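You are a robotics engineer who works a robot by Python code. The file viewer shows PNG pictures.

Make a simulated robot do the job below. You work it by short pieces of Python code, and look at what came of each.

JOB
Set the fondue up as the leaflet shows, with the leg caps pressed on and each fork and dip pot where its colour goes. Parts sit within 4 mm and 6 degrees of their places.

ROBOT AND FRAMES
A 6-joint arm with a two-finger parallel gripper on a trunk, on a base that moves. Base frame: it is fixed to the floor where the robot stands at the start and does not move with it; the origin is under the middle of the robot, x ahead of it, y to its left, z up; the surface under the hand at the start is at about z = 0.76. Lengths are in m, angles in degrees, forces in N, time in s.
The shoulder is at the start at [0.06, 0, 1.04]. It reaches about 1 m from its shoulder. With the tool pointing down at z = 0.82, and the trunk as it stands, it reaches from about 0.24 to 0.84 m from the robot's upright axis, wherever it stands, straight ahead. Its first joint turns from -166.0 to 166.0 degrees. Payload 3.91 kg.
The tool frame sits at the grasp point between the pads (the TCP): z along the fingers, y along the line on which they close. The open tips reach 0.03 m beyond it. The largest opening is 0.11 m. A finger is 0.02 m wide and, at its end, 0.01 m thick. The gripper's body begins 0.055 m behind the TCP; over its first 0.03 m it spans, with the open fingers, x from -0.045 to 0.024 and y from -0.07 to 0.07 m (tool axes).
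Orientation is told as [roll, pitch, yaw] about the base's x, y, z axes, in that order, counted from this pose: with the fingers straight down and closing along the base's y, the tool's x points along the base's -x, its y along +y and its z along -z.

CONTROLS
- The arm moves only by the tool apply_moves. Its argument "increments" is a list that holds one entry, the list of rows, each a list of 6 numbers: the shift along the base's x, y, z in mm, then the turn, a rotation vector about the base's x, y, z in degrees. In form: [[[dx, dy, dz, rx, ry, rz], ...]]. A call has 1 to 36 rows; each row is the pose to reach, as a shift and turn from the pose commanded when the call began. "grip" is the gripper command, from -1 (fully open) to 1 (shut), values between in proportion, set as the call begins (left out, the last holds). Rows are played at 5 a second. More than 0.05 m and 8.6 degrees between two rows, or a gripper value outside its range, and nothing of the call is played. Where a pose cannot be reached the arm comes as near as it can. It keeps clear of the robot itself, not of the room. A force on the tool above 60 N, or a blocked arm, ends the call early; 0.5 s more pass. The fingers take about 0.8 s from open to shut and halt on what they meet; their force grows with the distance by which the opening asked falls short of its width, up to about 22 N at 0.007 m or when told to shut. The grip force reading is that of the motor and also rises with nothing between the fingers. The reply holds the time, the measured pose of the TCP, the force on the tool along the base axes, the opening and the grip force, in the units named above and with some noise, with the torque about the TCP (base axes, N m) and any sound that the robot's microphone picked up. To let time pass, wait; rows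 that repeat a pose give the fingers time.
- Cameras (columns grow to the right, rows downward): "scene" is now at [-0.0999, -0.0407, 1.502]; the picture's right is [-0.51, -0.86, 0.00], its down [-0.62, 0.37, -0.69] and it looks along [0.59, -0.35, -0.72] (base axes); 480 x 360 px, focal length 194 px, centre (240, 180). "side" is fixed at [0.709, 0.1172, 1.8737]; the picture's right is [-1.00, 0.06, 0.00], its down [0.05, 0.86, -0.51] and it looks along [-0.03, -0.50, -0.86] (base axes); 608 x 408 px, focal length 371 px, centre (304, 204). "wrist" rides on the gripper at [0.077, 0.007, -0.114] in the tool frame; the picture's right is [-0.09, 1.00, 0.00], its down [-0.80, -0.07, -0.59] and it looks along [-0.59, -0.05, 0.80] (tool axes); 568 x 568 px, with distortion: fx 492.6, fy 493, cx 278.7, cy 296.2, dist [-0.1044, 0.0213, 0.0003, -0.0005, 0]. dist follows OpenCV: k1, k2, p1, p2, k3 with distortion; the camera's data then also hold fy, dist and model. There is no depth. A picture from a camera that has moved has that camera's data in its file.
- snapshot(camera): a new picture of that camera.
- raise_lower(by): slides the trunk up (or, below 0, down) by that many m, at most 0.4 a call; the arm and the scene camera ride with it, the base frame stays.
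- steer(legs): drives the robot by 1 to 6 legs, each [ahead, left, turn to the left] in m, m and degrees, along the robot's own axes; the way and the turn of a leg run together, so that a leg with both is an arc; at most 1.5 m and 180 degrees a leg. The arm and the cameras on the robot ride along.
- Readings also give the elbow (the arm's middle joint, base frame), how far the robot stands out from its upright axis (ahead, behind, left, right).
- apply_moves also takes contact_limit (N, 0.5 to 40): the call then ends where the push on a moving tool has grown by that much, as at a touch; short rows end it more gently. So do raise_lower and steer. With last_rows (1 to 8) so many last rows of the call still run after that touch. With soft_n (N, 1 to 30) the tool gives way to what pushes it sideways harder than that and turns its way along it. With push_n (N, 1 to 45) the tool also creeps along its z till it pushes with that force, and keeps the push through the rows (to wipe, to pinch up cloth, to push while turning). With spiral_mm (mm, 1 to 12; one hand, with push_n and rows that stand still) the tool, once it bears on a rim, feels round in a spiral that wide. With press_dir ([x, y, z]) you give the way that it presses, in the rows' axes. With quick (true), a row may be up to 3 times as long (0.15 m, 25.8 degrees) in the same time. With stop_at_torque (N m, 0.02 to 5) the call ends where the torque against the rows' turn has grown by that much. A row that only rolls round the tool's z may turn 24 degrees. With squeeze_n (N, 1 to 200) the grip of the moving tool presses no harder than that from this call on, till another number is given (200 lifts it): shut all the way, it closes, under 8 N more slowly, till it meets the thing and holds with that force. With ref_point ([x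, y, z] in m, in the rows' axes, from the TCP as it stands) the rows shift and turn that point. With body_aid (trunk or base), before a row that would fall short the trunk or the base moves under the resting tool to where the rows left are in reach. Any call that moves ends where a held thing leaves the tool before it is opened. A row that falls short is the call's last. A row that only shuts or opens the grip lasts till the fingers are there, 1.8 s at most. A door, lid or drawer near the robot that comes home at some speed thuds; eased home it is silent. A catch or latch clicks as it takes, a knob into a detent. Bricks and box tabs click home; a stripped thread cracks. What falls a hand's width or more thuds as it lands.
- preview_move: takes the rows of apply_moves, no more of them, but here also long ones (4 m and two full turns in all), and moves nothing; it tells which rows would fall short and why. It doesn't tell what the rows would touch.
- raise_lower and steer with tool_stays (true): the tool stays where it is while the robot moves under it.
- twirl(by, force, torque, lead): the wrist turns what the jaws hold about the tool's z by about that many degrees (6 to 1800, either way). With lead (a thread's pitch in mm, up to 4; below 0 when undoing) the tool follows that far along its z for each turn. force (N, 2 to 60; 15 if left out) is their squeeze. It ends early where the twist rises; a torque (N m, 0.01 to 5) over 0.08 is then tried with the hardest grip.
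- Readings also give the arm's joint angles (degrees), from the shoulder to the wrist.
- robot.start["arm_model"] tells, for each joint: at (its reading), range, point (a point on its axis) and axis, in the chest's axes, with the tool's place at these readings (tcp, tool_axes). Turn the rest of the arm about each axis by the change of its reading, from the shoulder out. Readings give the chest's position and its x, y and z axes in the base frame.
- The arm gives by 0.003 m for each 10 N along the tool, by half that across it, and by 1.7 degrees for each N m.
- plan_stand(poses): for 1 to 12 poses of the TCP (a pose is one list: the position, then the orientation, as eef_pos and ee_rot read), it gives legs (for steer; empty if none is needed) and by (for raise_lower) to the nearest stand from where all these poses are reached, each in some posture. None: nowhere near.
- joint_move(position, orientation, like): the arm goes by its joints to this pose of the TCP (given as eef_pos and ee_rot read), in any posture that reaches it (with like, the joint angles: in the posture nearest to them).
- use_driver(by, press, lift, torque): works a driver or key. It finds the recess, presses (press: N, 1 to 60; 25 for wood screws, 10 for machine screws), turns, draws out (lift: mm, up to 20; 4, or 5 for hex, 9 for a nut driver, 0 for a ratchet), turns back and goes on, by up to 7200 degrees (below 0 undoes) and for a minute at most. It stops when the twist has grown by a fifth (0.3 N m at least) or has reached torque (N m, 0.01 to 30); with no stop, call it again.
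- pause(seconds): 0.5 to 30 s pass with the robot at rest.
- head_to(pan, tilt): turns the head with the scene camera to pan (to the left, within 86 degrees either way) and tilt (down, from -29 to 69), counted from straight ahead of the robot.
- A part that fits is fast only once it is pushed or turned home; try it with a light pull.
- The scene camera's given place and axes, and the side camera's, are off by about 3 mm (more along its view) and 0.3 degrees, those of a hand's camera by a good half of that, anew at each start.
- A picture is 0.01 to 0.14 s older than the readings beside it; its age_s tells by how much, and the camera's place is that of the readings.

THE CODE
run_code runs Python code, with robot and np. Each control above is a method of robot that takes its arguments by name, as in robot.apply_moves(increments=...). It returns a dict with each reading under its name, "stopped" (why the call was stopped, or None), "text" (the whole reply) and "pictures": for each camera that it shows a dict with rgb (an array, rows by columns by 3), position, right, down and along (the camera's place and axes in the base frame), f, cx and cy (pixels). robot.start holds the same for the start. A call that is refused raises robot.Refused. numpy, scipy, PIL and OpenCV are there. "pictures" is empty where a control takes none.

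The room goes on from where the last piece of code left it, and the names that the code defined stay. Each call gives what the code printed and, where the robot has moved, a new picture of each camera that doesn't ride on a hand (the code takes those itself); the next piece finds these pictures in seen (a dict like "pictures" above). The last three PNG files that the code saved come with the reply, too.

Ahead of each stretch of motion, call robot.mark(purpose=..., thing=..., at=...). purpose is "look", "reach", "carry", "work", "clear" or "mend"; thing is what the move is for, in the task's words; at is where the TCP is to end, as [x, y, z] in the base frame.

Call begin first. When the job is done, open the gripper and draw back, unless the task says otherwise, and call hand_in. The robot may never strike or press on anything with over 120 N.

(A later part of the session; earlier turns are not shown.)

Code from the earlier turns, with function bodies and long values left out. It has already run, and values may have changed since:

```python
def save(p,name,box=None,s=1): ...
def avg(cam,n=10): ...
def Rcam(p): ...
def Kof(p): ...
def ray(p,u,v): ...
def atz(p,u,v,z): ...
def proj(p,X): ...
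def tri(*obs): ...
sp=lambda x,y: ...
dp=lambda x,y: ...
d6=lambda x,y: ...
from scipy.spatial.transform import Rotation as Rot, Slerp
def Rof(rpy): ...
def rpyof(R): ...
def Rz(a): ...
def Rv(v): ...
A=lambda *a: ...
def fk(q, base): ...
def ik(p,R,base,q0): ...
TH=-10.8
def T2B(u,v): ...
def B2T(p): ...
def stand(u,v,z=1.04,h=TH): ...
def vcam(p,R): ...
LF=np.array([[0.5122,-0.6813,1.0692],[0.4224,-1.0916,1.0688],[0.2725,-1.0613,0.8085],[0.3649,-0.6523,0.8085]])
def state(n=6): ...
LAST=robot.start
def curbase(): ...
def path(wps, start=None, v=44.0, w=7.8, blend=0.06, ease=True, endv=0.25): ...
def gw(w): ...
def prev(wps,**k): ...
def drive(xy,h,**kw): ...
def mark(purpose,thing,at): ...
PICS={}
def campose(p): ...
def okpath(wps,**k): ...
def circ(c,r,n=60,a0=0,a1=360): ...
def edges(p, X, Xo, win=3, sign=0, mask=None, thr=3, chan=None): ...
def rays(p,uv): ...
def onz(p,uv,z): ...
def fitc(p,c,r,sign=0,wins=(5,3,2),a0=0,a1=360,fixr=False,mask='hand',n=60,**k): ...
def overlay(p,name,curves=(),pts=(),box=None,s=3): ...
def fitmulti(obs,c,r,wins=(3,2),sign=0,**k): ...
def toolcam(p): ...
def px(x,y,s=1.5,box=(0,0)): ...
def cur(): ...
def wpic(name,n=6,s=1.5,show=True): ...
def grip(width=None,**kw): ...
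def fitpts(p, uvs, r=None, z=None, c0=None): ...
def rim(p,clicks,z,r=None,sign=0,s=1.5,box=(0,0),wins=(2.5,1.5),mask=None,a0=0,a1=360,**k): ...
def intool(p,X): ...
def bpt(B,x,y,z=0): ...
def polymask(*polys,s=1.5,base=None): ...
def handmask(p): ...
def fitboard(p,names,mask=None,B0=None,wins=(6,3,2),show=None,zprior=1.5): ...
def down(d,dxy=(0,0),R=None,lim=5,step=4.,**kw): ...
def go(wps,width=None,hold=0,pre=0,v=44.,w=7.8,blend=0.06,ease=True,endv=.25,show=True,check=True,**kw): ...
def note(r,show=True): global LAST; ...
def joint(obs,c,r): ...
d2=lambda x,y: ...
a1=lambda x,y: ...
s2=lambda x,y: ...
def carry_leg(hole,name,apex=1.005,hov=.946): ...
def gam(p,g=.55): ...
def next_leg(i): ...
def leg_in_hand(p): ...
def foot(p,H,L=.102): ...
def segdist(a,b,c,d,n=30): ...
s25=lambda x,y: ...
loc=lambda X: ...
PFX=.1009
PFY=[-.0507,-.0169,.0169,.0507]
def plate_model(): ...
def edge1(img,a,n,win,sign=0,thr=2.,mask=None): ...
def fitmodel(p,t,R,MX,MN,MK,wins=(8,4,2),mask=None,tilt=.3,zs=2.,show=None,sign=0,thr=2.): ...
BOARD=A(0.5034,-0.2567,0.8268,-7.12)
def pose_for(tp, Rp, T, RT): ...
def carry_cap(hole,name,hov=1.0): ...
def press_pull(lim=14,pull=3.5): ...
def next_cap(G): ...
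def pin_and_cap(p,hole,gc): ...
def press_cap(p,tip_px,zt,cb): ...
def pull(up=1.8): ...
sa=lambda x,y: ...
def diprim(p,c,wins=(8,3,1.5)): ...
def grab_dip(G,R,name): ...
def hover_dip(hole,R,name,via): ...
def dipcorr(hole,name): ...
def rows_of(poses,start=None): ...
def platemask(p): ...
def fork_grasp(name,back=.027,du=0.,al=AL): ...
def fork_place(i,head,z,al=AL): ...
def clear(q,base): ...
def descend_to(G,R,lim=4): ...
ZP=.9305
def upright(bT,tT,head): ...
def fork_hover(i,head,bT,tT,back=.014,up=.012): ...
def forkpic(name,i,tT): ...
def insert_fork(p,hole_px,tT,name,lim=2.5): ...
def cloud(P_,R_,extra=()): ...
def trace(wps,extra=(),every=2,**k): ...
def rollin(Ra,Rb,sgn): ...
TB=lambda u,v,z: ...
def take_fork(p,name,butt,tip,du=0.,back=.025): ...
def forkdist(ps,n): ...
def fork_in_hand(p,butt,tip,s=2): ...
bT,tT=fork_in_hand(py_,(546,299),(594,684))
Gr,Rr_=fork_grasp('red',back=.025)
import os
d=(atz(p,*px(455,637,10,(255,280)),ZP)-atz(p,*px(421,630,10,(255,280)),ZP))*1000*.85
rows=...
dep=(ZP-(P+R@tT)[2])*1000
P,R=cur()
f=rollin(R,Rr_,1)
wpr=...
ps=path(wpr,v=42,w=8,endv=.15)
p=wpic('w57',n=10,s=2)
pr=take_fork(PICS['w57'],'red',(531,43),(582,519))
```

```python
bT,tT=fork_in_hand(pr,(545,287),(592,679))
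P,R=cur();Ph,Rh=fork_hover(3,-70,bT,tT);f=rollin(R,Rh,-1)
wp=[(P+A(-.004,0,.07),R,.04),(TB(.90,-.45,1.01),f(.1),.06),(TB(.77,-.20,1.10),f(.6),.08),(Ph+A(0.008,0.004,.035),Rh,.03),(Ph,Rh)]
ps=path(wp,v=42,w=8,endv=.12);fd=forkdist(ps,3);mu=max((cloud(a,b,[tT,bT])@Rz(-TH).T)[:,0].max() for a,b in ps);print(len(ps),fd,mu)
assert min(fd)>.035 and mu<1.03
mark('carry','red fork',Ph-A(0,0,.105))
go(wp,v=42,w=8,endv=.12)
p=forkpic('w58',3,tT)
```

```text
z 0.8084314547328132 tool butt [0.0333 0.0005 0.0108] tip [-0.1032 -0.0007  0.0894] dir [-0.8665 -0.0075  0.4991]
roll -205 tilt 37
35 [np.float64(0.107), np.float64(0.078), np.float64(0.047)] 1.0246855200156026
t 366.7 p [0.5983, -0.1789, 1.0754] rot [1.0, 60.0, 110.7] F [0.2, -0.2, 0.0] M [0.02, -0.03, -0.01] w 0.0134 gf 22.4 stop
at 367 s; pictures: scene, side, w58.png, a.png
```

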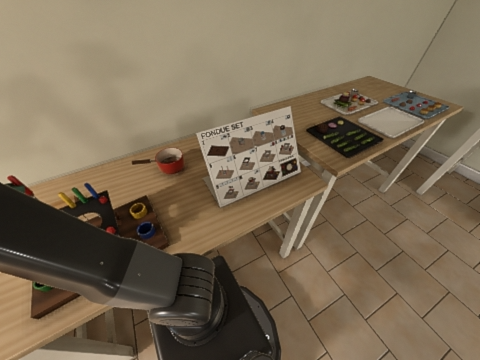

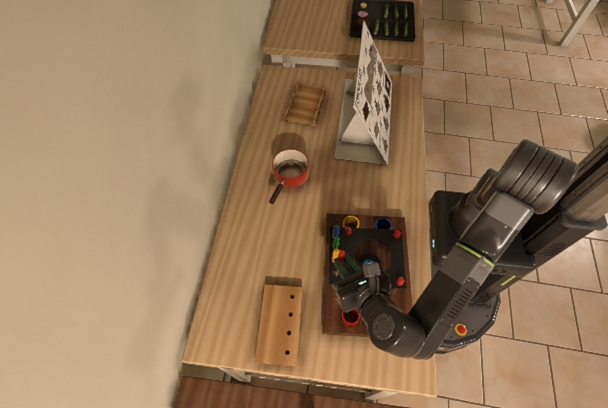

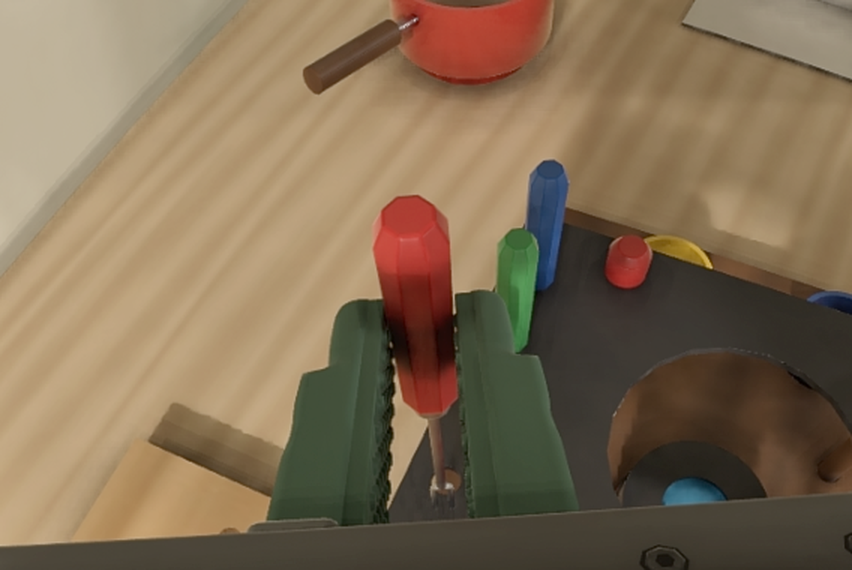

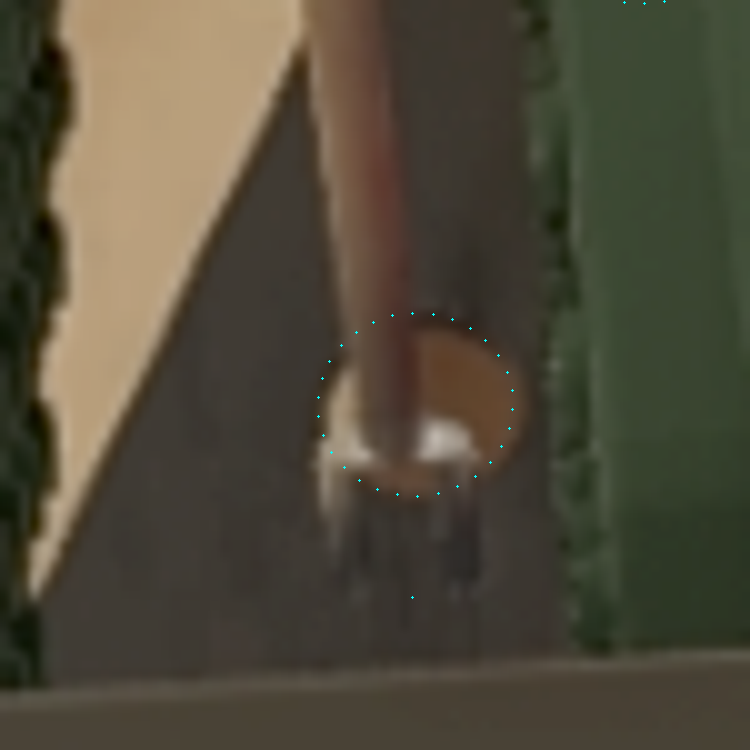

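```python
dep=insert_fork(p,px(427,406,10,(255,280)),tT,'red')
if dep<80: p=forkpic('w59',3,tT);os.remove('w59.png')
else: p=wpic('w59',n=8,show=False);save(gam(p,.7),'w59.png',(0,0,568,380),1.2)
```

```text
to hole [  3.8711 -14.7102 -10.8258]
t 372.7 p [0.6001, -0.1946, 0.9733] rot [1.0, 60.0, 110.7] F [-0.3, -0.6, -0.1] M [0.02, -0.01, 0.0] w 0.0134 gf 22.4 stop stopped in row 28: the force on the tool changed by as much as was ask
tip depth 91.69474343542683
at 373 s; pictures: scene, side, w59.png
```

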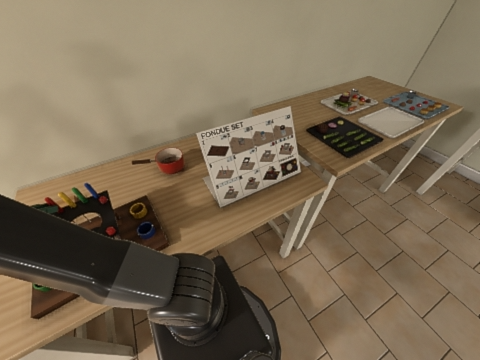

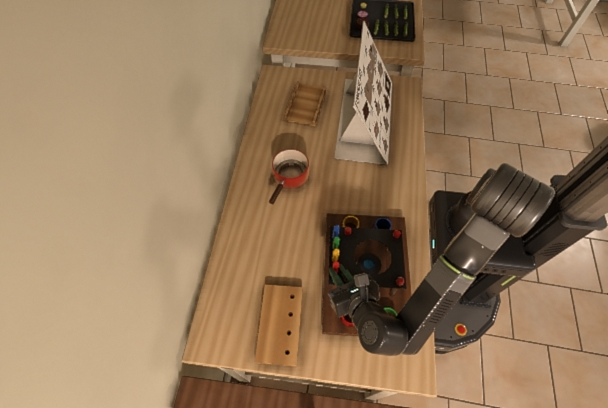

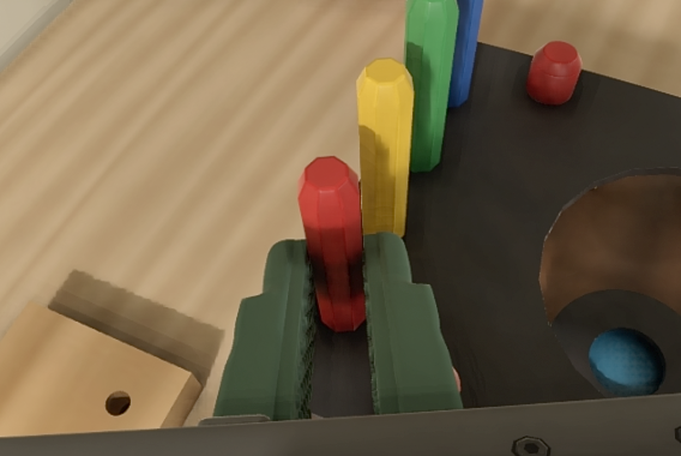

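```python
q=PICS['w26'];a=PICS['w50'];w46=PICS['w46']
o1=rim(q,[(690,8),(516,190),(853,175),(680,352),(565,62),(800,295)],.877,s=2,wins=(2,1.5))
o2=rim(w46,[(320,62),(507,48),(430,114),(360,9),(470,8),(360,104),(490,88)],.877,wins=(2,1.5));print(o1['c'],o1['r'],o2['c'],o2['r'],o2['sd'])
x,sd=joint([(q,o1['e']),(w46,o2['e'])],o1['c'],o1['r']);print(x,sd);POT=x[:3];PR=x[3]
print('handle end',tri((q,*s2(1075,284)),(w46,*px(232,200)),(a,*px(259,150))))
w47=PICS['w47']
cs=[circ(A(POT[0],POT[1],.801),.048,60),circ(A(POT[0],POT[1],.812),PR,80),circ(POT,PR,80)]
overlay(gam(w46,.7),'a.png',curves=cs,box=(140,0,350,150),s=5);overlay(gam(PICS['w58'],.7),'b.png',curves=cs,box=(250,0,380,70),s=8)
```

```text
[ 0.7128 -0.6274  0.877 ] 0.06114022918502017 [ 0.7073 -0.6218  0.877 ] 0.058709019722854486 0.36236721556828083
[ 0.7136 -0.6272  0.8737  0.0617] 0.17877841025012997
handle end (array([ 0.7787, -0.4812,  0.87  ]), [np.float64(2.1), np.float64(1.0), np.float64(1.2)])
at 373 s; pictures: a.png, b.png
```

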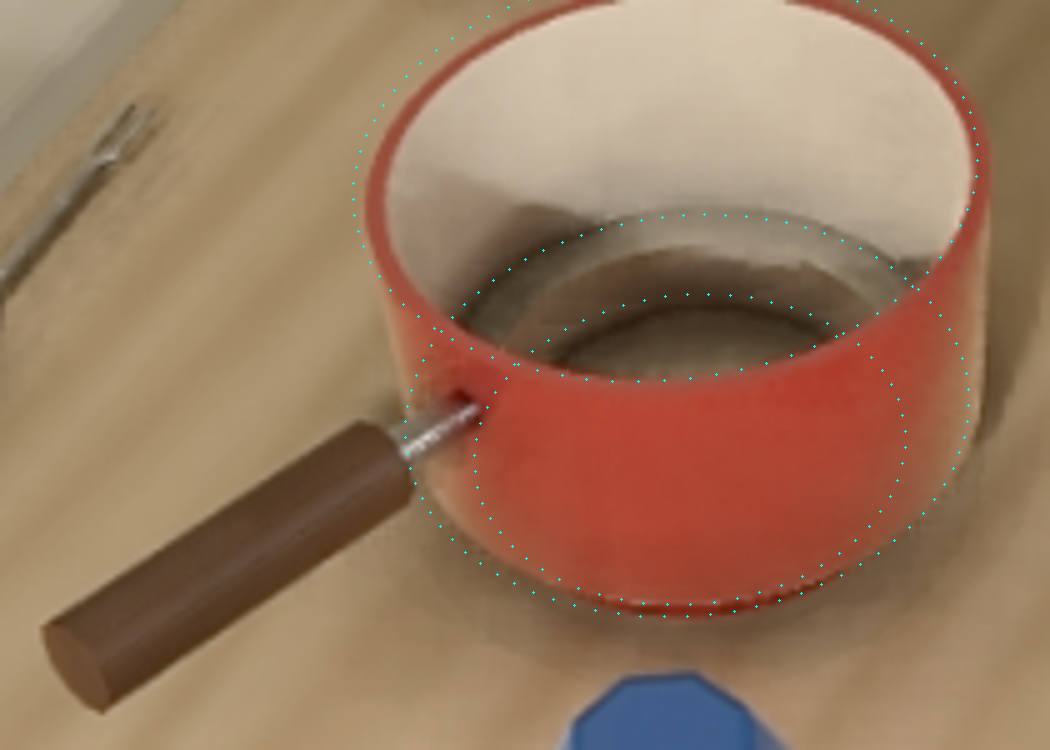

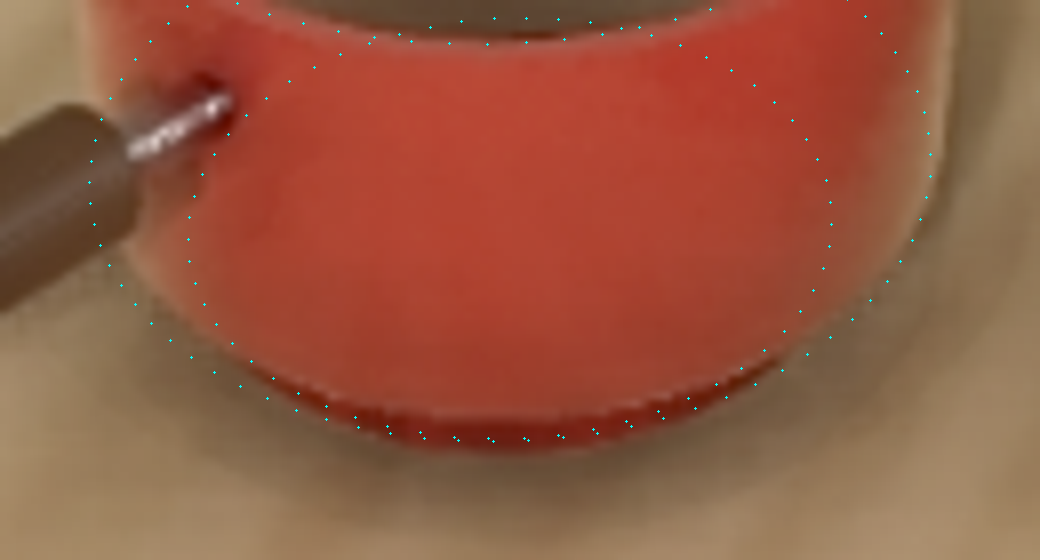

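```python
P,R=cur();HH=66.;RP=Rof([0,0,HH]);Gp=A(.7132,-.6273,.865)+Rz(HH-90)@A(.0595,0,0)
mid=Slerp([0,1],Rot.from_matrix([R,RP]))
wp=[(P-R[:,2]*.04,R,.015),(P-R[:,2]*.05+A(.04,0,.07),mid(.15).as_matrix(),.05),(A(.76,-.40,1.04),mid(.7).as_matrix(),.08),(Gp+A(0,0.01,.135),RP,.04),(Gp+A(0,0,.09),RP)]
ps=path(wp,v=42,w=8,endv=.15)
dm=min(min(segdist(x,x,bpt(BOARD,PFX,PFY[i],.104),bpt(BOARD,PFX,PFY[i],.168),12) for x in cloud(a,b) for i in range(4)) for a,b in ps[2:14]);print(dm);assert dm>.025
trace(wp+[(Gp,RP)],every=6,v=42,w=8)
mark('clear','red fork',P-R[:,2]*.04);grip(.028)
mark('reach','fondue pot',Gp)
go(wp,v=42,w=8,endv=.15)
p=wpic('w60',n=10,s=2)
D3=avg('side',8);save(gam(D3,.7),'a.png',(310,200,425,345),6)
```

```text
0.04081956858239432
0 [-59.  46.  84. -49.  90. -43.] 0.0 lf 0.383 0.467 tcp [ 0.618 -0.067  0.981] maxu 0.656 zplate 0.956 zpot -
6 [-42.  41.  67. -34.  88. -54.] 0.0 lf 0.383 0.422 tcp [ 0.719 -0.127  1.056] maxu 0.769 zplate 1.067 zpot -
12 [-13.  46.  53. -12.  81. -70.] 0.0 lf 0.35 0.255 tcp [ 0.839 -0.327  1.027] maxu 0.9 zplate - zpot -
18 [  6.  57.  45.   0.  78. -82.] 0.0 lf 0.199 0.198 tcp [ 0.876 -0.496  0.925] maxu 0.945 zplate - zpot 0.894
21 [  6.  61.  48.   0.  71. -82.] 0.0 lf 0.183 0.212 tcp [ 0.876 -0.496  0.865] maxu 0.945 zplate - zpot 0.834
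t 373.4 p [0.6007, -0.1939, 0.9735] rot [1.1, 60.0, 110.7] F [0.4, 0.7, 0.2] M [0.0, 0.02, 0.01] w 0.0287 gf 0.1 stop 
    ['mean force: [0.07, -0.17, -0.02]']
t 378.4 p [0.768, -0.6526, 0.9567] rot [-0.2, 0.1, 66.0] F [-0.8, 0.0, -0.1] M [0.01, -0.02, -0.02] w 0.0287 gf 0.1 stop
at 378 s; pictures: scene, side, w60.png, a.png
```

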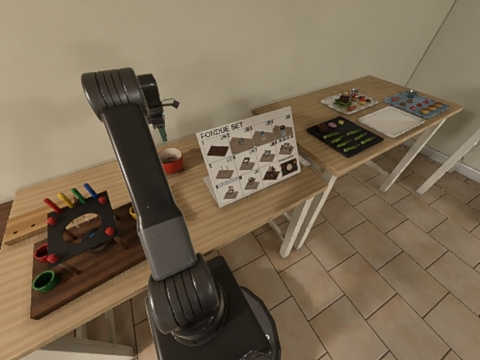

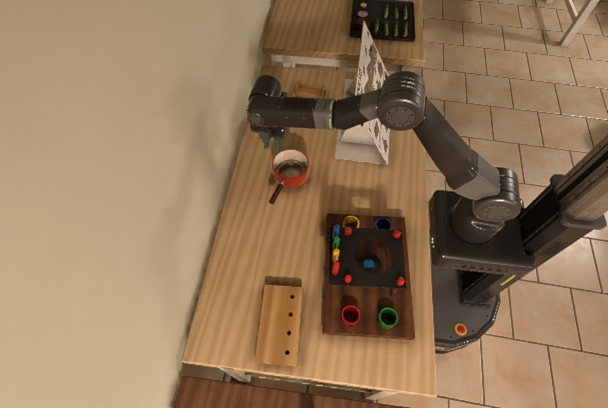

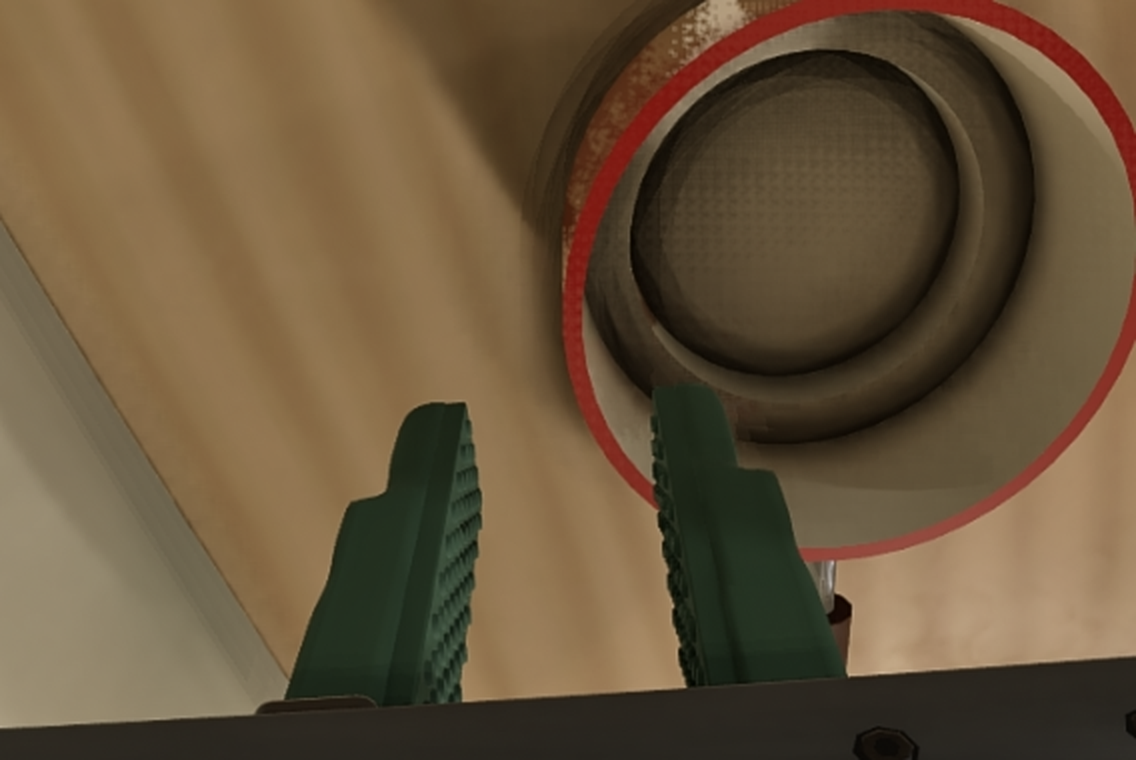

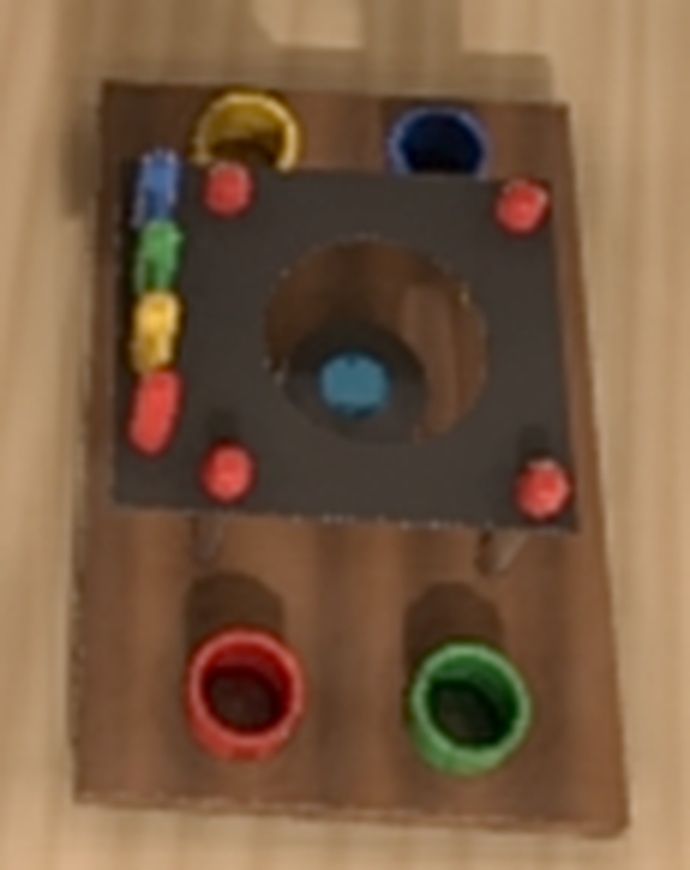

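```python
import inspect
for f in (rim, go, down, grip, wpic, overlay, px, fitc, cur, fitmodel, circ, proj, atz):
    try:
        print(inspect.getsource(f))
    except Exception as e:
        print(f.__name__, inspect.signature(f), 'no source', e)
print(cur())
print(Gp, POT, PR)
save(PICS['w60'],'w60',2)
```

```text
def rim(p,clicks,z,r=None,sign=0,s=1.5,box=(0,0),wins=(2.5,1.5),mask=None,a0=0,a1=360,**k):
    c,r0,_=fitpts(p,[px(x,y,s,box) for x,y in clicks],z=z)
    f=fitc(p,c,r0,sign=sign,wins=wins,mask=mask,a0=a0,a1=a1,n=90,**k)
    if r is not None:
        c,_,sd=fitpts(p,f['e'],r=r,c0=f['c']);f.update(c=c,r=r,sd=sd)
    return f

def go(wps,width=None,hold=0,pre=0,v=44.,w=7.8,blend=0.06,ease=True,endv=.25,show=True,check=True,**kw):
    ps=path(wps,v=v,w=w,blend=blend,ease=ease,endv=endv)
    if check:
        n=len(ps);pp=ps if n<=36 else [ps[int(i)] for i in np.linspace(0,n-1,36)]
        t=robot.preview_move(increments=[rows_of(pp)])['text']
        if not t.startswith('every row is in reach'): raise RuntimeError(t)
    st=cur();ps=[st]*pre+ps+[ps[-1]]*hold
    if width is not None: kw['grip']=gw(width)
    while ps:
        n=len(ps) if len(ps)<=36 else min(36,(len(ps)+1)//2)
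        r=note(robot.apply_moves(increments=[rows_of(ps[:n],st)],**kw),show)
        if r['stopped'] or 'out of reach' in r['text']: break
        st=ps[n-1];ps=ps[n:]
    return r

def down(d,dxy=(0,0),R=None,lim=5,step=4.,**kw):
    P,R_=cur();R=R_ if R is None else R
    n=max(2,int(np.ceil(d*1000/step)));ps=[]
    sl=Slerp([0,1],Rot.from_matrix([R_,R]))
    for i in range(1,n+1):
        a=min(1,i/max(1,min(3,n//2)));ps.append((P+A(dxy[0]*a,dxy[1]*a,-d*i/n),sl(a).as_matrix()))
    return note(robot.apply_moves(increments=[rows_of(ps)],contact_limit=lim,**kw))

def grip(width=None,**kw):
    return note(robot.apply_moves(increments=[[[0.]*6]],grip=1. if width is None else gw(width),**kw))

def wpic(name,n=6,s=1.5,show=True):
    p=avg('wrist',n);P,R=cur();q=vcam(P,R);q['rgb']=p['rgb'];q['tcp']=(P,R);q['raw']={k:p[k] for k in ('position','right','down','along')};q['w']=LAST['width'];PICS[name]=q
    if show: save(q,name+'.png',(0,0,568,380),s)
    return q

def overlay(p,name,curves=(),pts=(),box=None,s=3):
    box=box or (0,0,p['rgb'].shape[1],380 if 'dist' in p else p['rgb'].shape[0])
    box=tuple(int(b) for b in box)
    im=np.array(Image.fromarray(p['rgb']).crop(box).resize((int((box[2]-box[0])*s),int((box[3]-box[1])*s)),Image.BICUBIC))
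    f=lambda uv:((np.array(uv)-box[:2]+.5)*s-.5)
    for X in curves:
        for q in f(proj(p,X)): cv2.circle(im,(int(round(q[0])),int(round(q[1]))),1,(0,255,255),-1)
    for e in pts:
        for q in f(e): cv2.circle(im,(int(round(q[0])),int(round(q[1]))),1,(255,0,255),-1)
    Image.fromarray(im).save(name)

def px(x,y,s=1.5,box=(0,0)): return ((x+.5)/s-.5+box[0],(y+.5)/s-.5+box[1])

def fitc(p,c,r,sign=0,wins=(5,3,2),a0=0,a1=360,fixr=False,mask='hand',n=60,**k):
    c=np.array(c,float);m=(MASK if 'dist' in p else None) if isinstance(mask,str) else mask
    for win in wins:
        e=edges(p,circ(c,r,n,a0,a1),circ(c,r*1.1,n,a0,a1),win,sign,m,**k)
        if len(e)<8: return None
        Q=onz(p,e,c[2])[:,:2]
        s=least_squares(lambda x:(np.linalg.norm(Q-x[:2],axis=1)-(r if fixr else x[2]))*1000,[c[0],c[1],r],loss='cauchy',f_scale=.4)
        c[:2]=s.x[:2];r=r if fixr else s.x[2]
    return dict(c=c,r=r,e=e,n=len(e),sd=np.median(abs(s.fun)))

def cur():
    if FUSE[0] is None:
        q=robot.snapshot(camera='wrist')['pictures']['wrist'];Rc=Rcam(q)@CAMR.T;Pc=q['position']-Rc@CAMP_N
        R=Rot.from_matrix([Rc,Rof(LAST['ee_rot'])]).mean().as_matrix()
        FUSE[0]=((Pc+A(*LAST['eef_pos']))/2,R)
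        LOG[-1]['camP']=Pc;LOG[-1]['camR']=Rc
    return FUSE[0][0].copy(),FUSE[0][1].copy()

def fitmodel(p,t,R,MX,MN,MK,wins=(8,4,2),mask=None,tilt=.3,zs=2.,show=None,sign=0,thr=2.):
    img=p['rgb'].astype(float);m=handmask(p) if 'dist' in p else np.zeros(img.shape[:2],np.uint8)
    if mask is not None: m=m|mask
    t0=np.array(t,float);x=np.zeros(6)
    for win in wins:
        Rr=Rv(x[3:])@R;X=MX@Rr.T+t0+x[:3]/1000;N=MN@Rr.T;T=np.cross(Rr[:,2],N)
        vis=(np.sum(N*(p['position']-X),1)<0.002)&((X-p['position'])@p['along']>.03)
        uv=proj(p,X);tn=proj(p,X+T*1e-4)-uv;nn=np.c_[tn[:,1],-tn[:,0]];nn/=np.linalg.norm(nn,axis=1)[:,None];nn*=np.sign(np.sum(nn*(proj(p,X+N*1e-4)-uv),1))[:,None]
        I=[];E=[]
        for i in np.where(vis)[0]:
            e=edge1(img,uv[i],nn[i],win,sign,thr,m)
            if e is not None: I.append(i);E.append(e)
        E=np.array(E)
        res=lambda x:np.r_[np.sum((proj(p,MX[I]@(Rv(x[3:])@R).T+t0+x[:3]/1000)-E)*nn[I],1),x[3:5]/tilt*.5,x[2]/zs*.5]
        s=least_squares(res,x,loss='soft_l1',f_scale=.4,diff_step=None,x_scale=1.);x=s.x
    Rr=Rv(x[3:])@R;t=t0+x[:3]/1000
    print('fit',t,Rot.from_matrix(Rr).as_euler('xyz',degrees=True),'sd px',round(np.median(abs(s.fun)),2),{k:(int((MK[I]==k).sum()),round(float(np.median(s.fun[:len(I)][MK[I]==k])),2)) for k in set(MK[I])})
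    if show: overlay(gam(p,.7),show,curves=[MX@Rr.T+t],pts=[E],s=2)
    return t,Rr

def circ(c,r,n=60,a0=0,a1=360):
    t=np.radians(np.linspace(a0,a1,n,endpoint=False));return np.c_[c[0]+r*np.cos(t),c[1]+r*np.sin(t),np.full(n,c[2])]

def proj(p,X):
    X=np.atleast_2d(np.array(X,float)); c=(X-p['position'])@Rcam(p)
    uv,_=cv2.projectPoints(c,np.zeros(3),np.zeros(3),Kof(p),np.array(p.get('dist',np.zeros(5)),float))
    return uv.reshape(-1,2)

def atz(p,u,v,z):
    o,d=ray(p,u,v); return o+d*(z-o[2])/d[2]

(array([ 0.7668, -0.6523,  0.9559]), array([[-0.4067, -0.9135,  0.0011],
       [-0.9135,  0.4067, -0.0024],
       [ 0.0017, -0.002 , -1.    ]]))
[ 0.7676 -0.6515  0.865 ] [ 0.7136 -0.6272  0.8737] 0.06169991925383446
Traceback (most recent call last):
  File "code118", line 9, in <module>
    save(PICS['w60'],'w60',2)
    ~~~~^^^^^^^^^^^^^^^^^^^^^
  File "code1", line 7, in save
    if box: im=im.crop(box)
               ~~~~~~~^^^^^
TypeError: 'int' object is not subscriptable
at 378 s; pictures: none, as the robot has not moved
```

```python
p=PICS['w60']
f=rim(p,[(562,290),(700,52),(1100,392),(830,560),(1040,20)],0.875,s=2)
print(f['c'],f['r'],f['sd'],f['n'])
f2=rim(p,[(582,290),(830,547),(1120,200)],0.875,s=2)
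print(f2['c'],f2['r'],f2['sd'],f2['n'])
overlay(p,'o.png',curves=[circ(f['c'],f['r'],120),circ(f2['c'],f2['r'],120)],pts=[],s=2,box=(0,0,568,568))
save(p,'w60.png',(0,0,568,568),2)
```

```text
[ 0.712  -0.6258  0.875 ] 0.06094941144964742 0.049782280287520575 58
[ 0.7119 -0.6258  0.875 ] 0.05703064722767537 0.04933035123955848 73
at 378 s; pictures: o.png, w60.png
```

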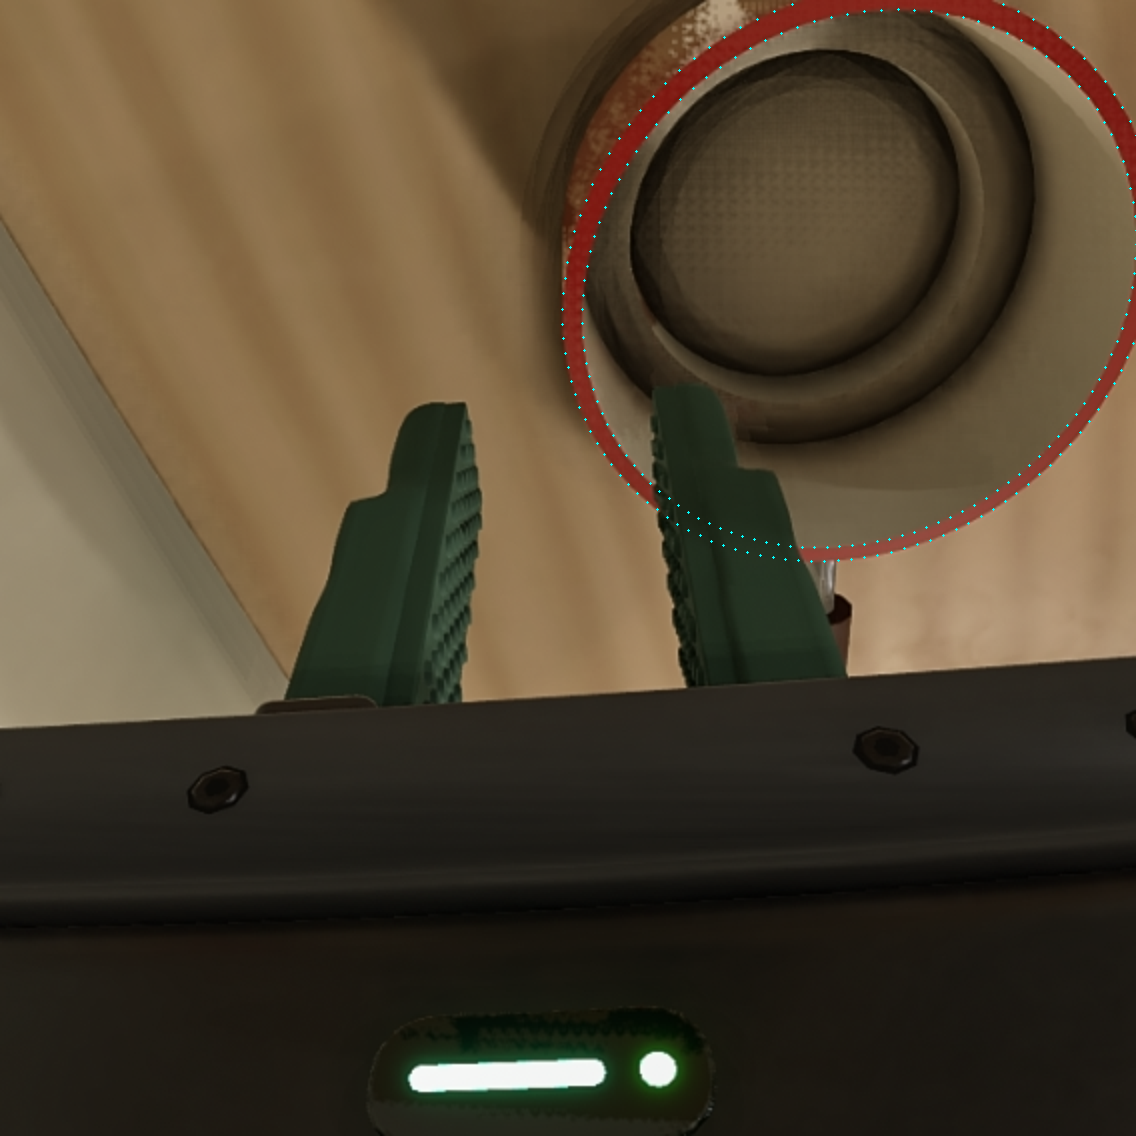

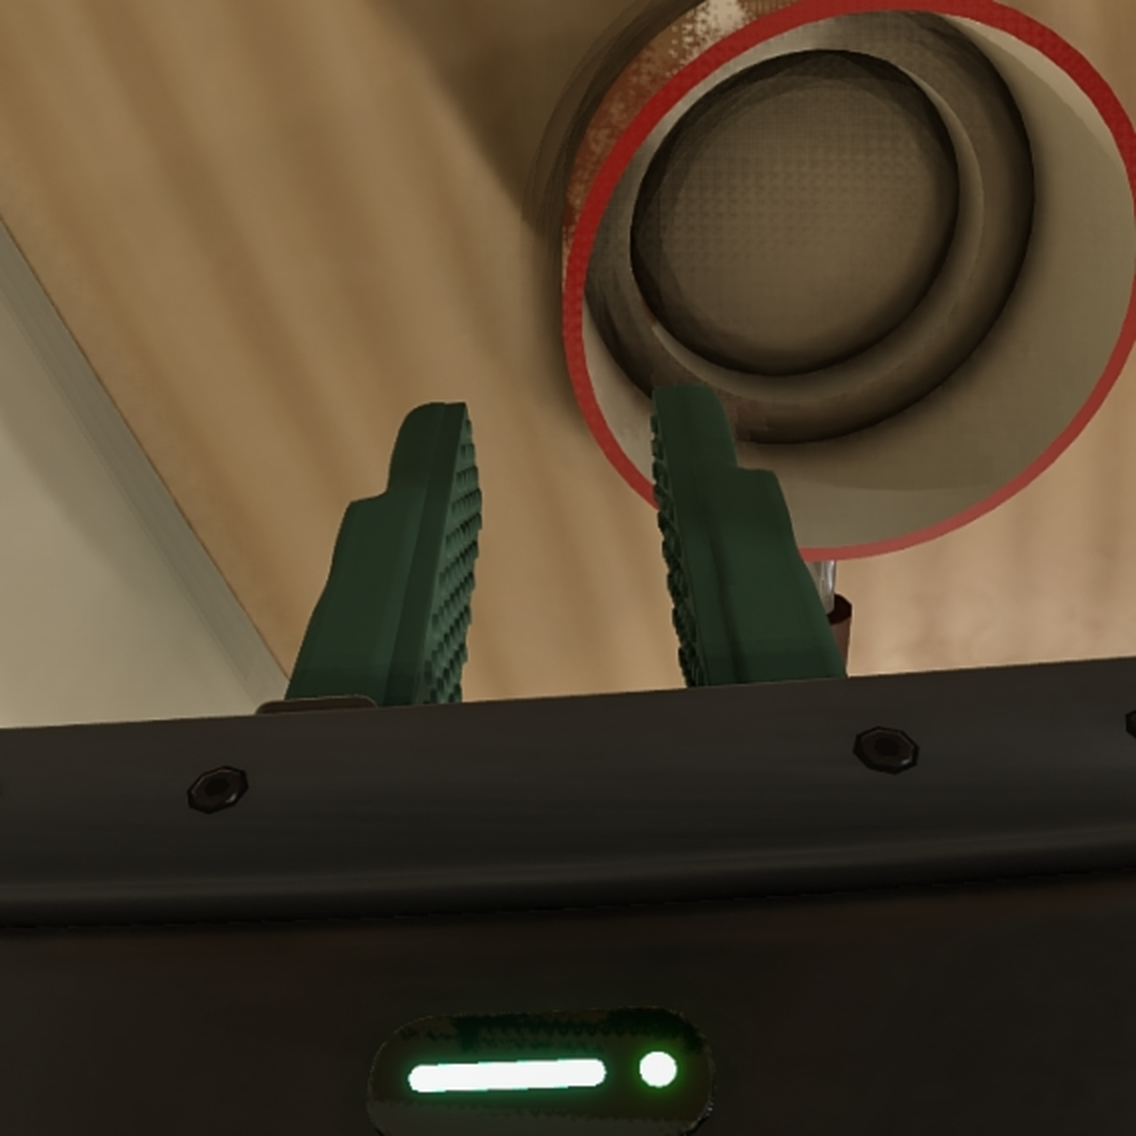

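```python
POT=A(0.7121,-0.6259,0.8745)
for z in (0.864,0.868,0.872):
    h=atz(p,*px(826,585,2),z);print(z,h,np.degrees(np.arctan2(*(h-POT)[1::-1])),np.linalg.norm((h-POT)[:2]))
    h=atz(p,*px(828,563,2),z);print(z,h,np.degrees(np.arctan2(*(h-POT)[1::-1])),np.linalg.norm((h-POT)[:2]))
print(np.degrees(np.arctan2(-0.4812-POT[1],0.7787-POT[0])))
print(LF);print(LAST)
s=avg('side',4);save(s,'s.png',(150,60,520,330),3)
```

```text
0.864 [ 0.7425 -0.5557  0.864 ] 66.606783644391 0.07644566042015048
0.864 [ 0.7396 -0.5621  0.864 ] 66.67777402973813 0.06951418870468101
0.868 [ 0.7422 -0.5589  0.868 ] 65.7882275296585 0.07343633164007166
0.868 [ 0.7394 -0.5651  0.868 ] 65.77735010817436 0.06663973971323353
0.872 [ 0.742  -0.5621  0.872 ] 64.8999178191429 0.07044327028124012
0.872 [ 0.7393 -0.5682  0.872 ] 64.7960150080783 0.06378322984308178
65.28515224481043
[[ 0.5122 -0.6813  1.0692]
 [ 0.4224 -1.0916  1.0688]
 [ 0.2725 -1.0613  0.8085]
 [ 0.3649 -0.6523  0.8085]]
{'stopped': None, 'text': "time_s: 378.4\neef_pos: [0.768, -0.6526, 0.9567]\nee_rot: [-0.2, 0.1, 66.0]\nft_force: [-0.8, 0.0, -0.1]\nmoment: [0.01, -0.02, -0.02]\nwidth: 0.0287\ngrasp_force: 0.1\njoint angles: [5.5, 55.4, 0.0, 43.4, -0.1, 80.9, -82.1]\nelbow: [0.4477, -0.4893, 1.2658]\njoints allow a turn about the tool's z of: [250.0, -90.0]\ntrunk travel left (down, up): [-0.397, 0.143]\nrobot x, y, heading: [0.0784, -0.3904, -10.8]\nstands out: [0.787, 0.28, 0.28, 0.28]\nchest position: [0.0793, -0.3905, 0.9818]\nchest axes: [[0.9827, -0.1853, -0.0019], [0.1853, 0.9827, 0.0003], [0.0018, -0.0006, 1.0]]\nhead pan, tilt: [-30.8, 46.3]", 'time_s': 378.4, 'eef_pos': [0.768, -0.6526, 0.9567], 'ee_rot': [-0.2, 0.1, 66.0], 'ft_force': [-0.8, 0.0, -0.1], 'moment': [0.01, -0.02, -0.02], 'width': 0.0287, 'grasp_force': 0.1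, 'joint angles': [5.5, 55.4, 0.0, 43.4, -0.1, 80.9, -82.1], 'elbow': [0.4477, -0.4893, 1.2658], "joints allow a turn about the tool's z of": [250.0, -90.0], 'trunk travel left (down, up)': [-0.397, 0.143], 'robot x, y, heading': [0.0784, -0.3904, -10.8], 'stands out': [0.787, 0.28, 0.28, 0.28], 'chest position': [0.0793, -0.3905, 0.9818], 'chest axes': [[0.9827, -0.1853, -0.0019], [0.1853, 0.9827, 0.0003], [0.0018, -0.0006, 1.0]], 'head pan, tilt': [-30.8, 46.3], 'pictures': {}}
at 378 s; pictures: s.png
```

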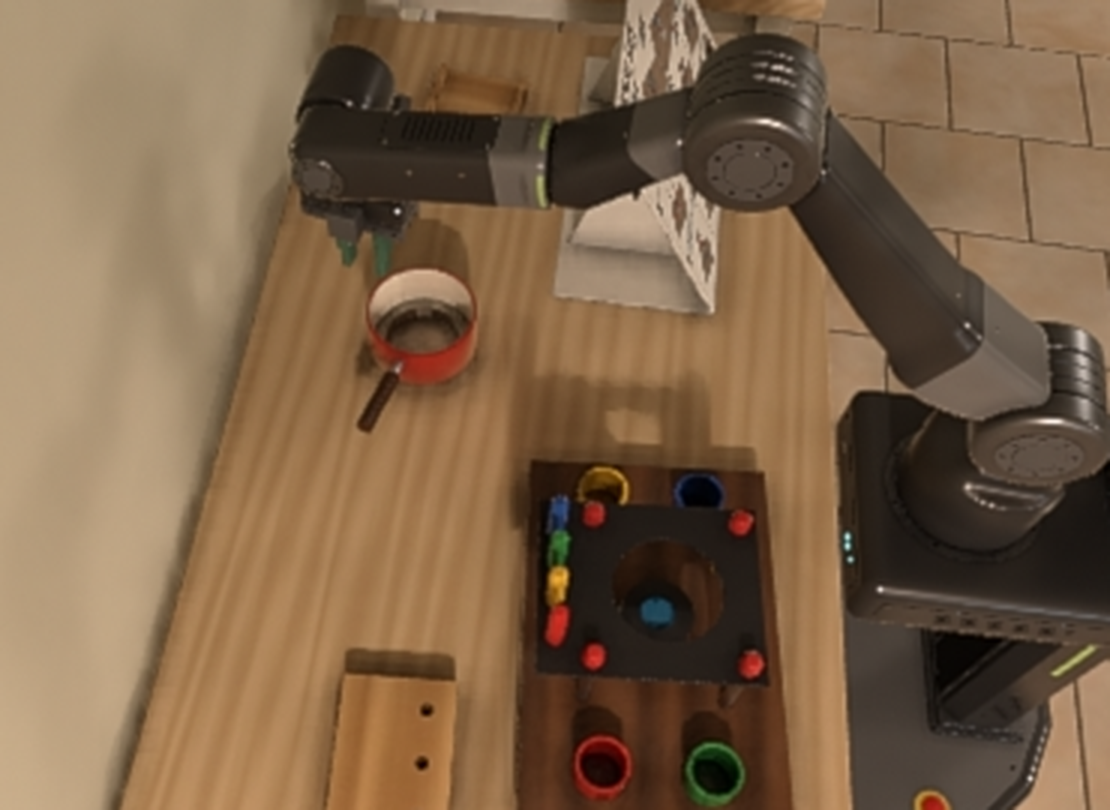

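```python
RP=Rof([0,0,65.7])
Gp=POT-0.059*RP[:,1];Gp[2]=0.864
print(Gp)
mark('reach','fondue pot',Gp)
r=go([(Gp+A(0,0,.04),RP),(Gp,RP)],v=36)
wpic('w61',show=False)
P,R=cur();print(P,(POT-P)@R)
save(PICS['w61'],'w61.png',(0,0,568,380),2)
```

```text
[ 0.7659 -0.6502  0.864 ]
t 379.9 p [0.7666, -0.6511, 0.8633] rot [-0.2, 0.1, 65.9] F [-0.7, -0.1, -0.7] M [-0.01, 0.03, 0.02] w 0.0287 gf 0.1 stop 
[ 0.7662 -0.6512  0.8641] [-0.001   0.0596 -0.0106]
at 380 s; pictures: scene, side, w61.png
```

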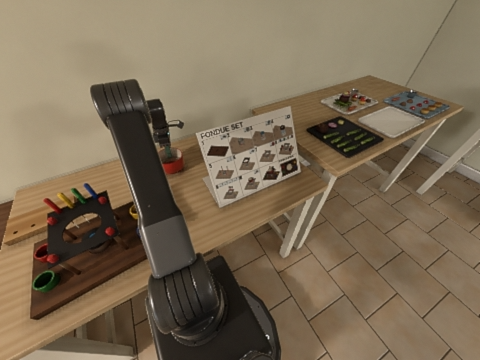

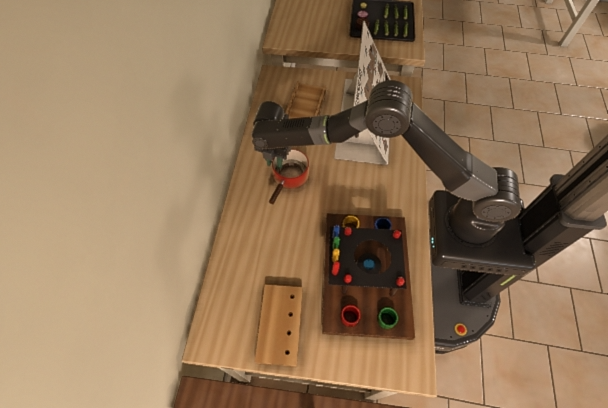

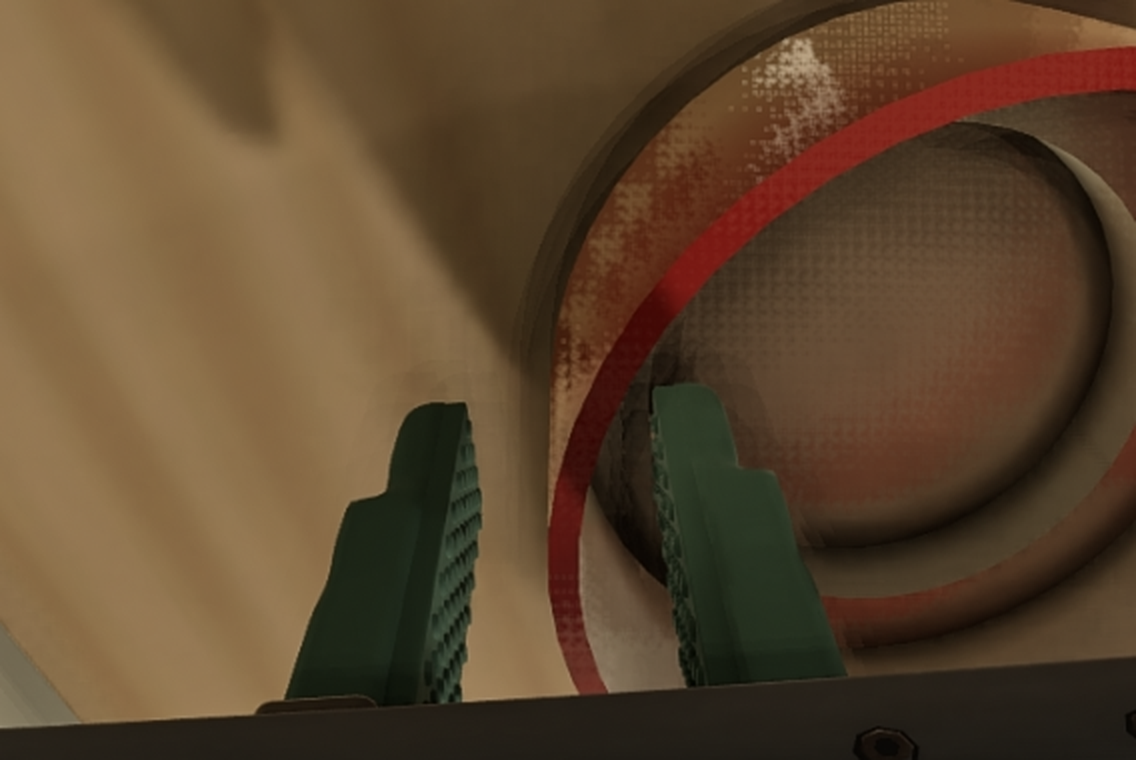

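```python
p=PICS['w61']
fa=rim(p,[(550,560),(620,325),(800,155),(1100,48)],0.8745,s=2);print(fa['c'],fa['r'],fa['sd'],fa['n'])
r=grip(squeeze_n=200)
p=wpic('w62',show=False)
save(p,'w62.png',(0,0,568,380),2)
P,R=cur();print(P)
```

```text
[ 0.713  -0.628   0.8745] 0.059746743633243636 0.14522420036890485 32
t 380.6 p [0.7669, -0.6507, 0.8628] rot [0.1, 0.1, 65.7] F [-0.1, 1.3, 0.1] M [0.1, 0.06, -0.12] w 0.0022 gf 21.9 stop 
    ['mean force: [0.08, 0.22, -0.14]']
[ 0.7664 -0.6507  0.8636]
at 381 s; pictures: scene, side, w62.png
```

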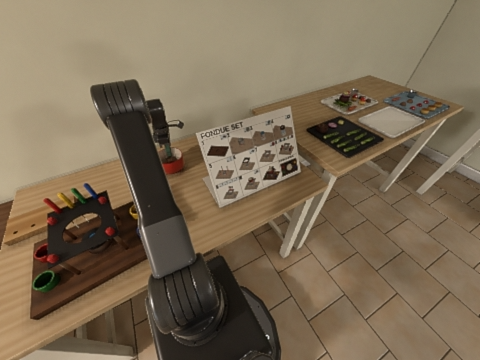

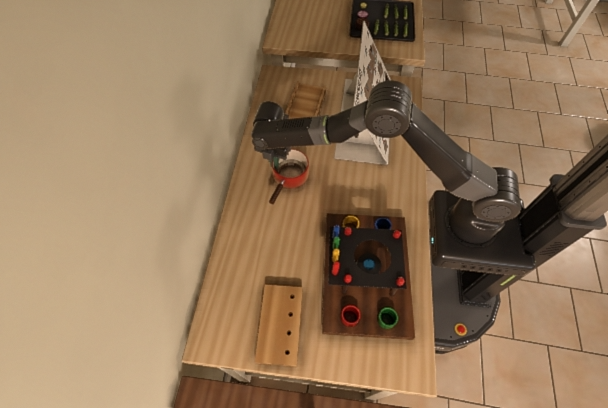

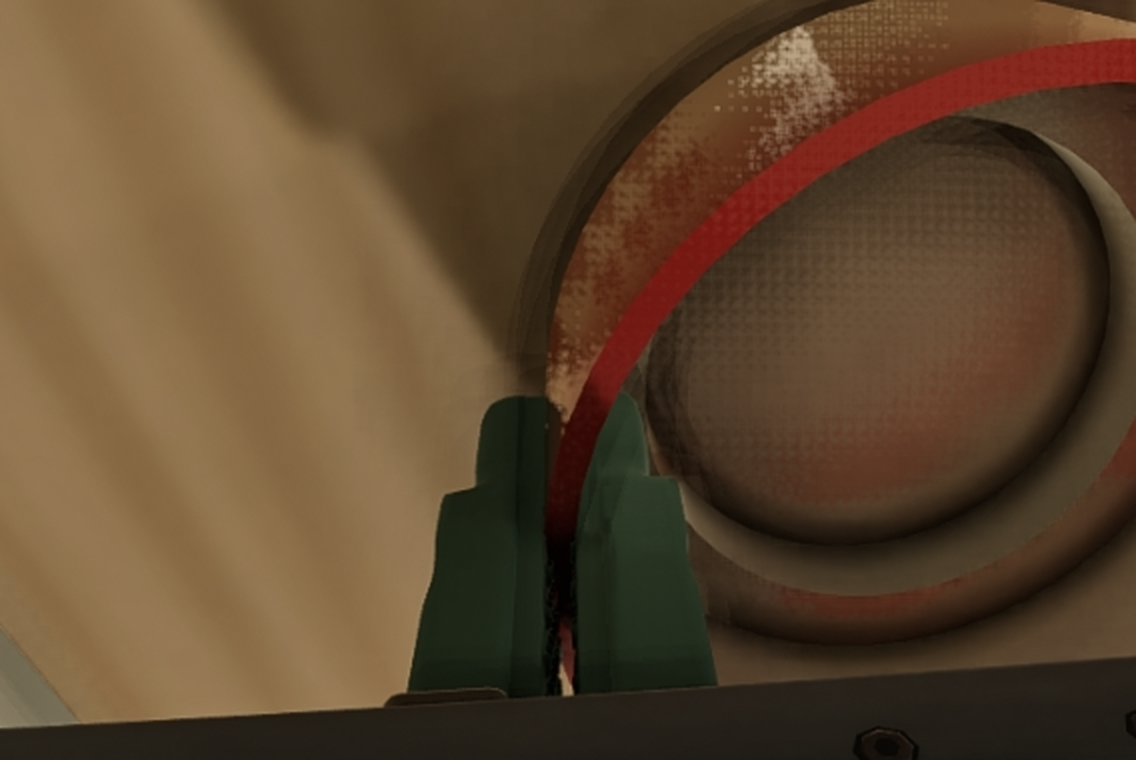

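```python
print(PFX,PFY,BOARD,TH)
PCt=A(0,.059,0)
def potpts():
    X=[]
    for r_,z_ in ((.061,-.011),(.061,.046),(.049,.063)):
        X+=list(circ(A(0,.059,z_),r_,16))
    X+=[A(-d,.059,z) for d in (.08,.12,.165) for z in (-.014,.004)]
    return np.array(X)
EX=potpts()
def potpose(c,z,yaw):
    R=Rof([0,0,yaw]);return (A(c[0],c[1],z)-R@PCt,R)
HC=A(.5033,-.2572,0)
YF=-97.1
W=[(Gp+A(0,0,.05),RP),potpose((.675,-.565),1.0,40)+(.08,),potpose((.545,-.39),1.07,-65)+(.08,),potpose(HC,1.06,YF)+(.03,),potpose(HC,1.035,YF)]
print(okpath(W));trace(W,extra=EX)
```

```text
0.1009 [-0.0507, -0.0169, 0.0169, 0.0507] [ 0.5034 -0.2567  0.8268 -7.12  ] -10.8
every row is in reach
0 [  5.  59.  48.  -0.  72. -81.] 0.0 lf 0.187 0.205 tcp [ 0.874 -0.495  0.881] maxu 0.943 zplate - zpot 0.818
2 [  5.  53.  50.  -0.  76. -74.] 0.0 lf 0.21 0.169 tcp [ 0.857 -0.487  0.939] maxu 0.929 zplate - zpot 0.876
4 [  3.  46.  57.  -0.  78. -57.] 0.0 lf 0.223 0.122 tcp [ 0.821 -0.468  0.986] maxu 0.896 zplate - zpot 0.923
6 [  1.  40.  64.  -0.  77. -39.] 0.0 lf 0.211 0.109 tcp [ 0.783 -0.447  1.009] maxu 0.877 zplate - zpot 0.946
8 [ -1.  34.  71.  -0.  75. -21.] 0.0 lf 0.206 0.117 tcp [ 0.746 -0.425  1.019] maxu 0.876 zplate - zpot 0.988
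10 [-4. 29. 78. -0. 74. -3.] 0.0 lf 0.21 0.125 tcp [ 0.708 -0.403  1.029] maxu 0.865 zplate - zpot 1.084
12 [-7. 23. 83. -0. 73. 16.] 0.0 lf 0.223 0.14 tcp [ 0.67 -0.38  1.04] maxu 0.842 zplate - zpot -
14 [-10.  18.  88.  -0.  73.  35.] 0.0 lf 0.244 0.148 tcp [ 0.633 -0.358  1.05 ] maxu 0.807 zplate 1.004 zpot -
16 [-15.  13.  93.  -0.  74.  55.] 0.0 lf 0.271 0.174 tcp [ 0.595 -0.336  1.061] maxu 0.759 zplate 0.998 zpot -
18 [-22.   8.  97.  -0.  75.  78.] 0.0 lf 0.313 0.185 tcp [ 0.557 -0.299  1.067] maxu 0.699 zplate 1.004 zpot -
20 [-35.   6.  99.  -0.  74. 106.] 0.0 lf 0.38 0.202 tcp [ 0.52  -0.234  1.065] maxu 0.636 zplate 1.002 zpot -
22 [-46.   7. 100.  -0.  73. 131.] 0.0 lf 0.38 0.249 tcp [ 0.488 -0.171  1.058] maxu 0.608 zplate 0.995 zpot -
24 [-48.   9. 102.  -0.  69. 134.] 0.0 lf 0.38 0.255 tcp [ 0.484 -0.162  1.035] maxu 0.603 zplate 0.972 zpot -
at 381 s; pictures: scene, side
```

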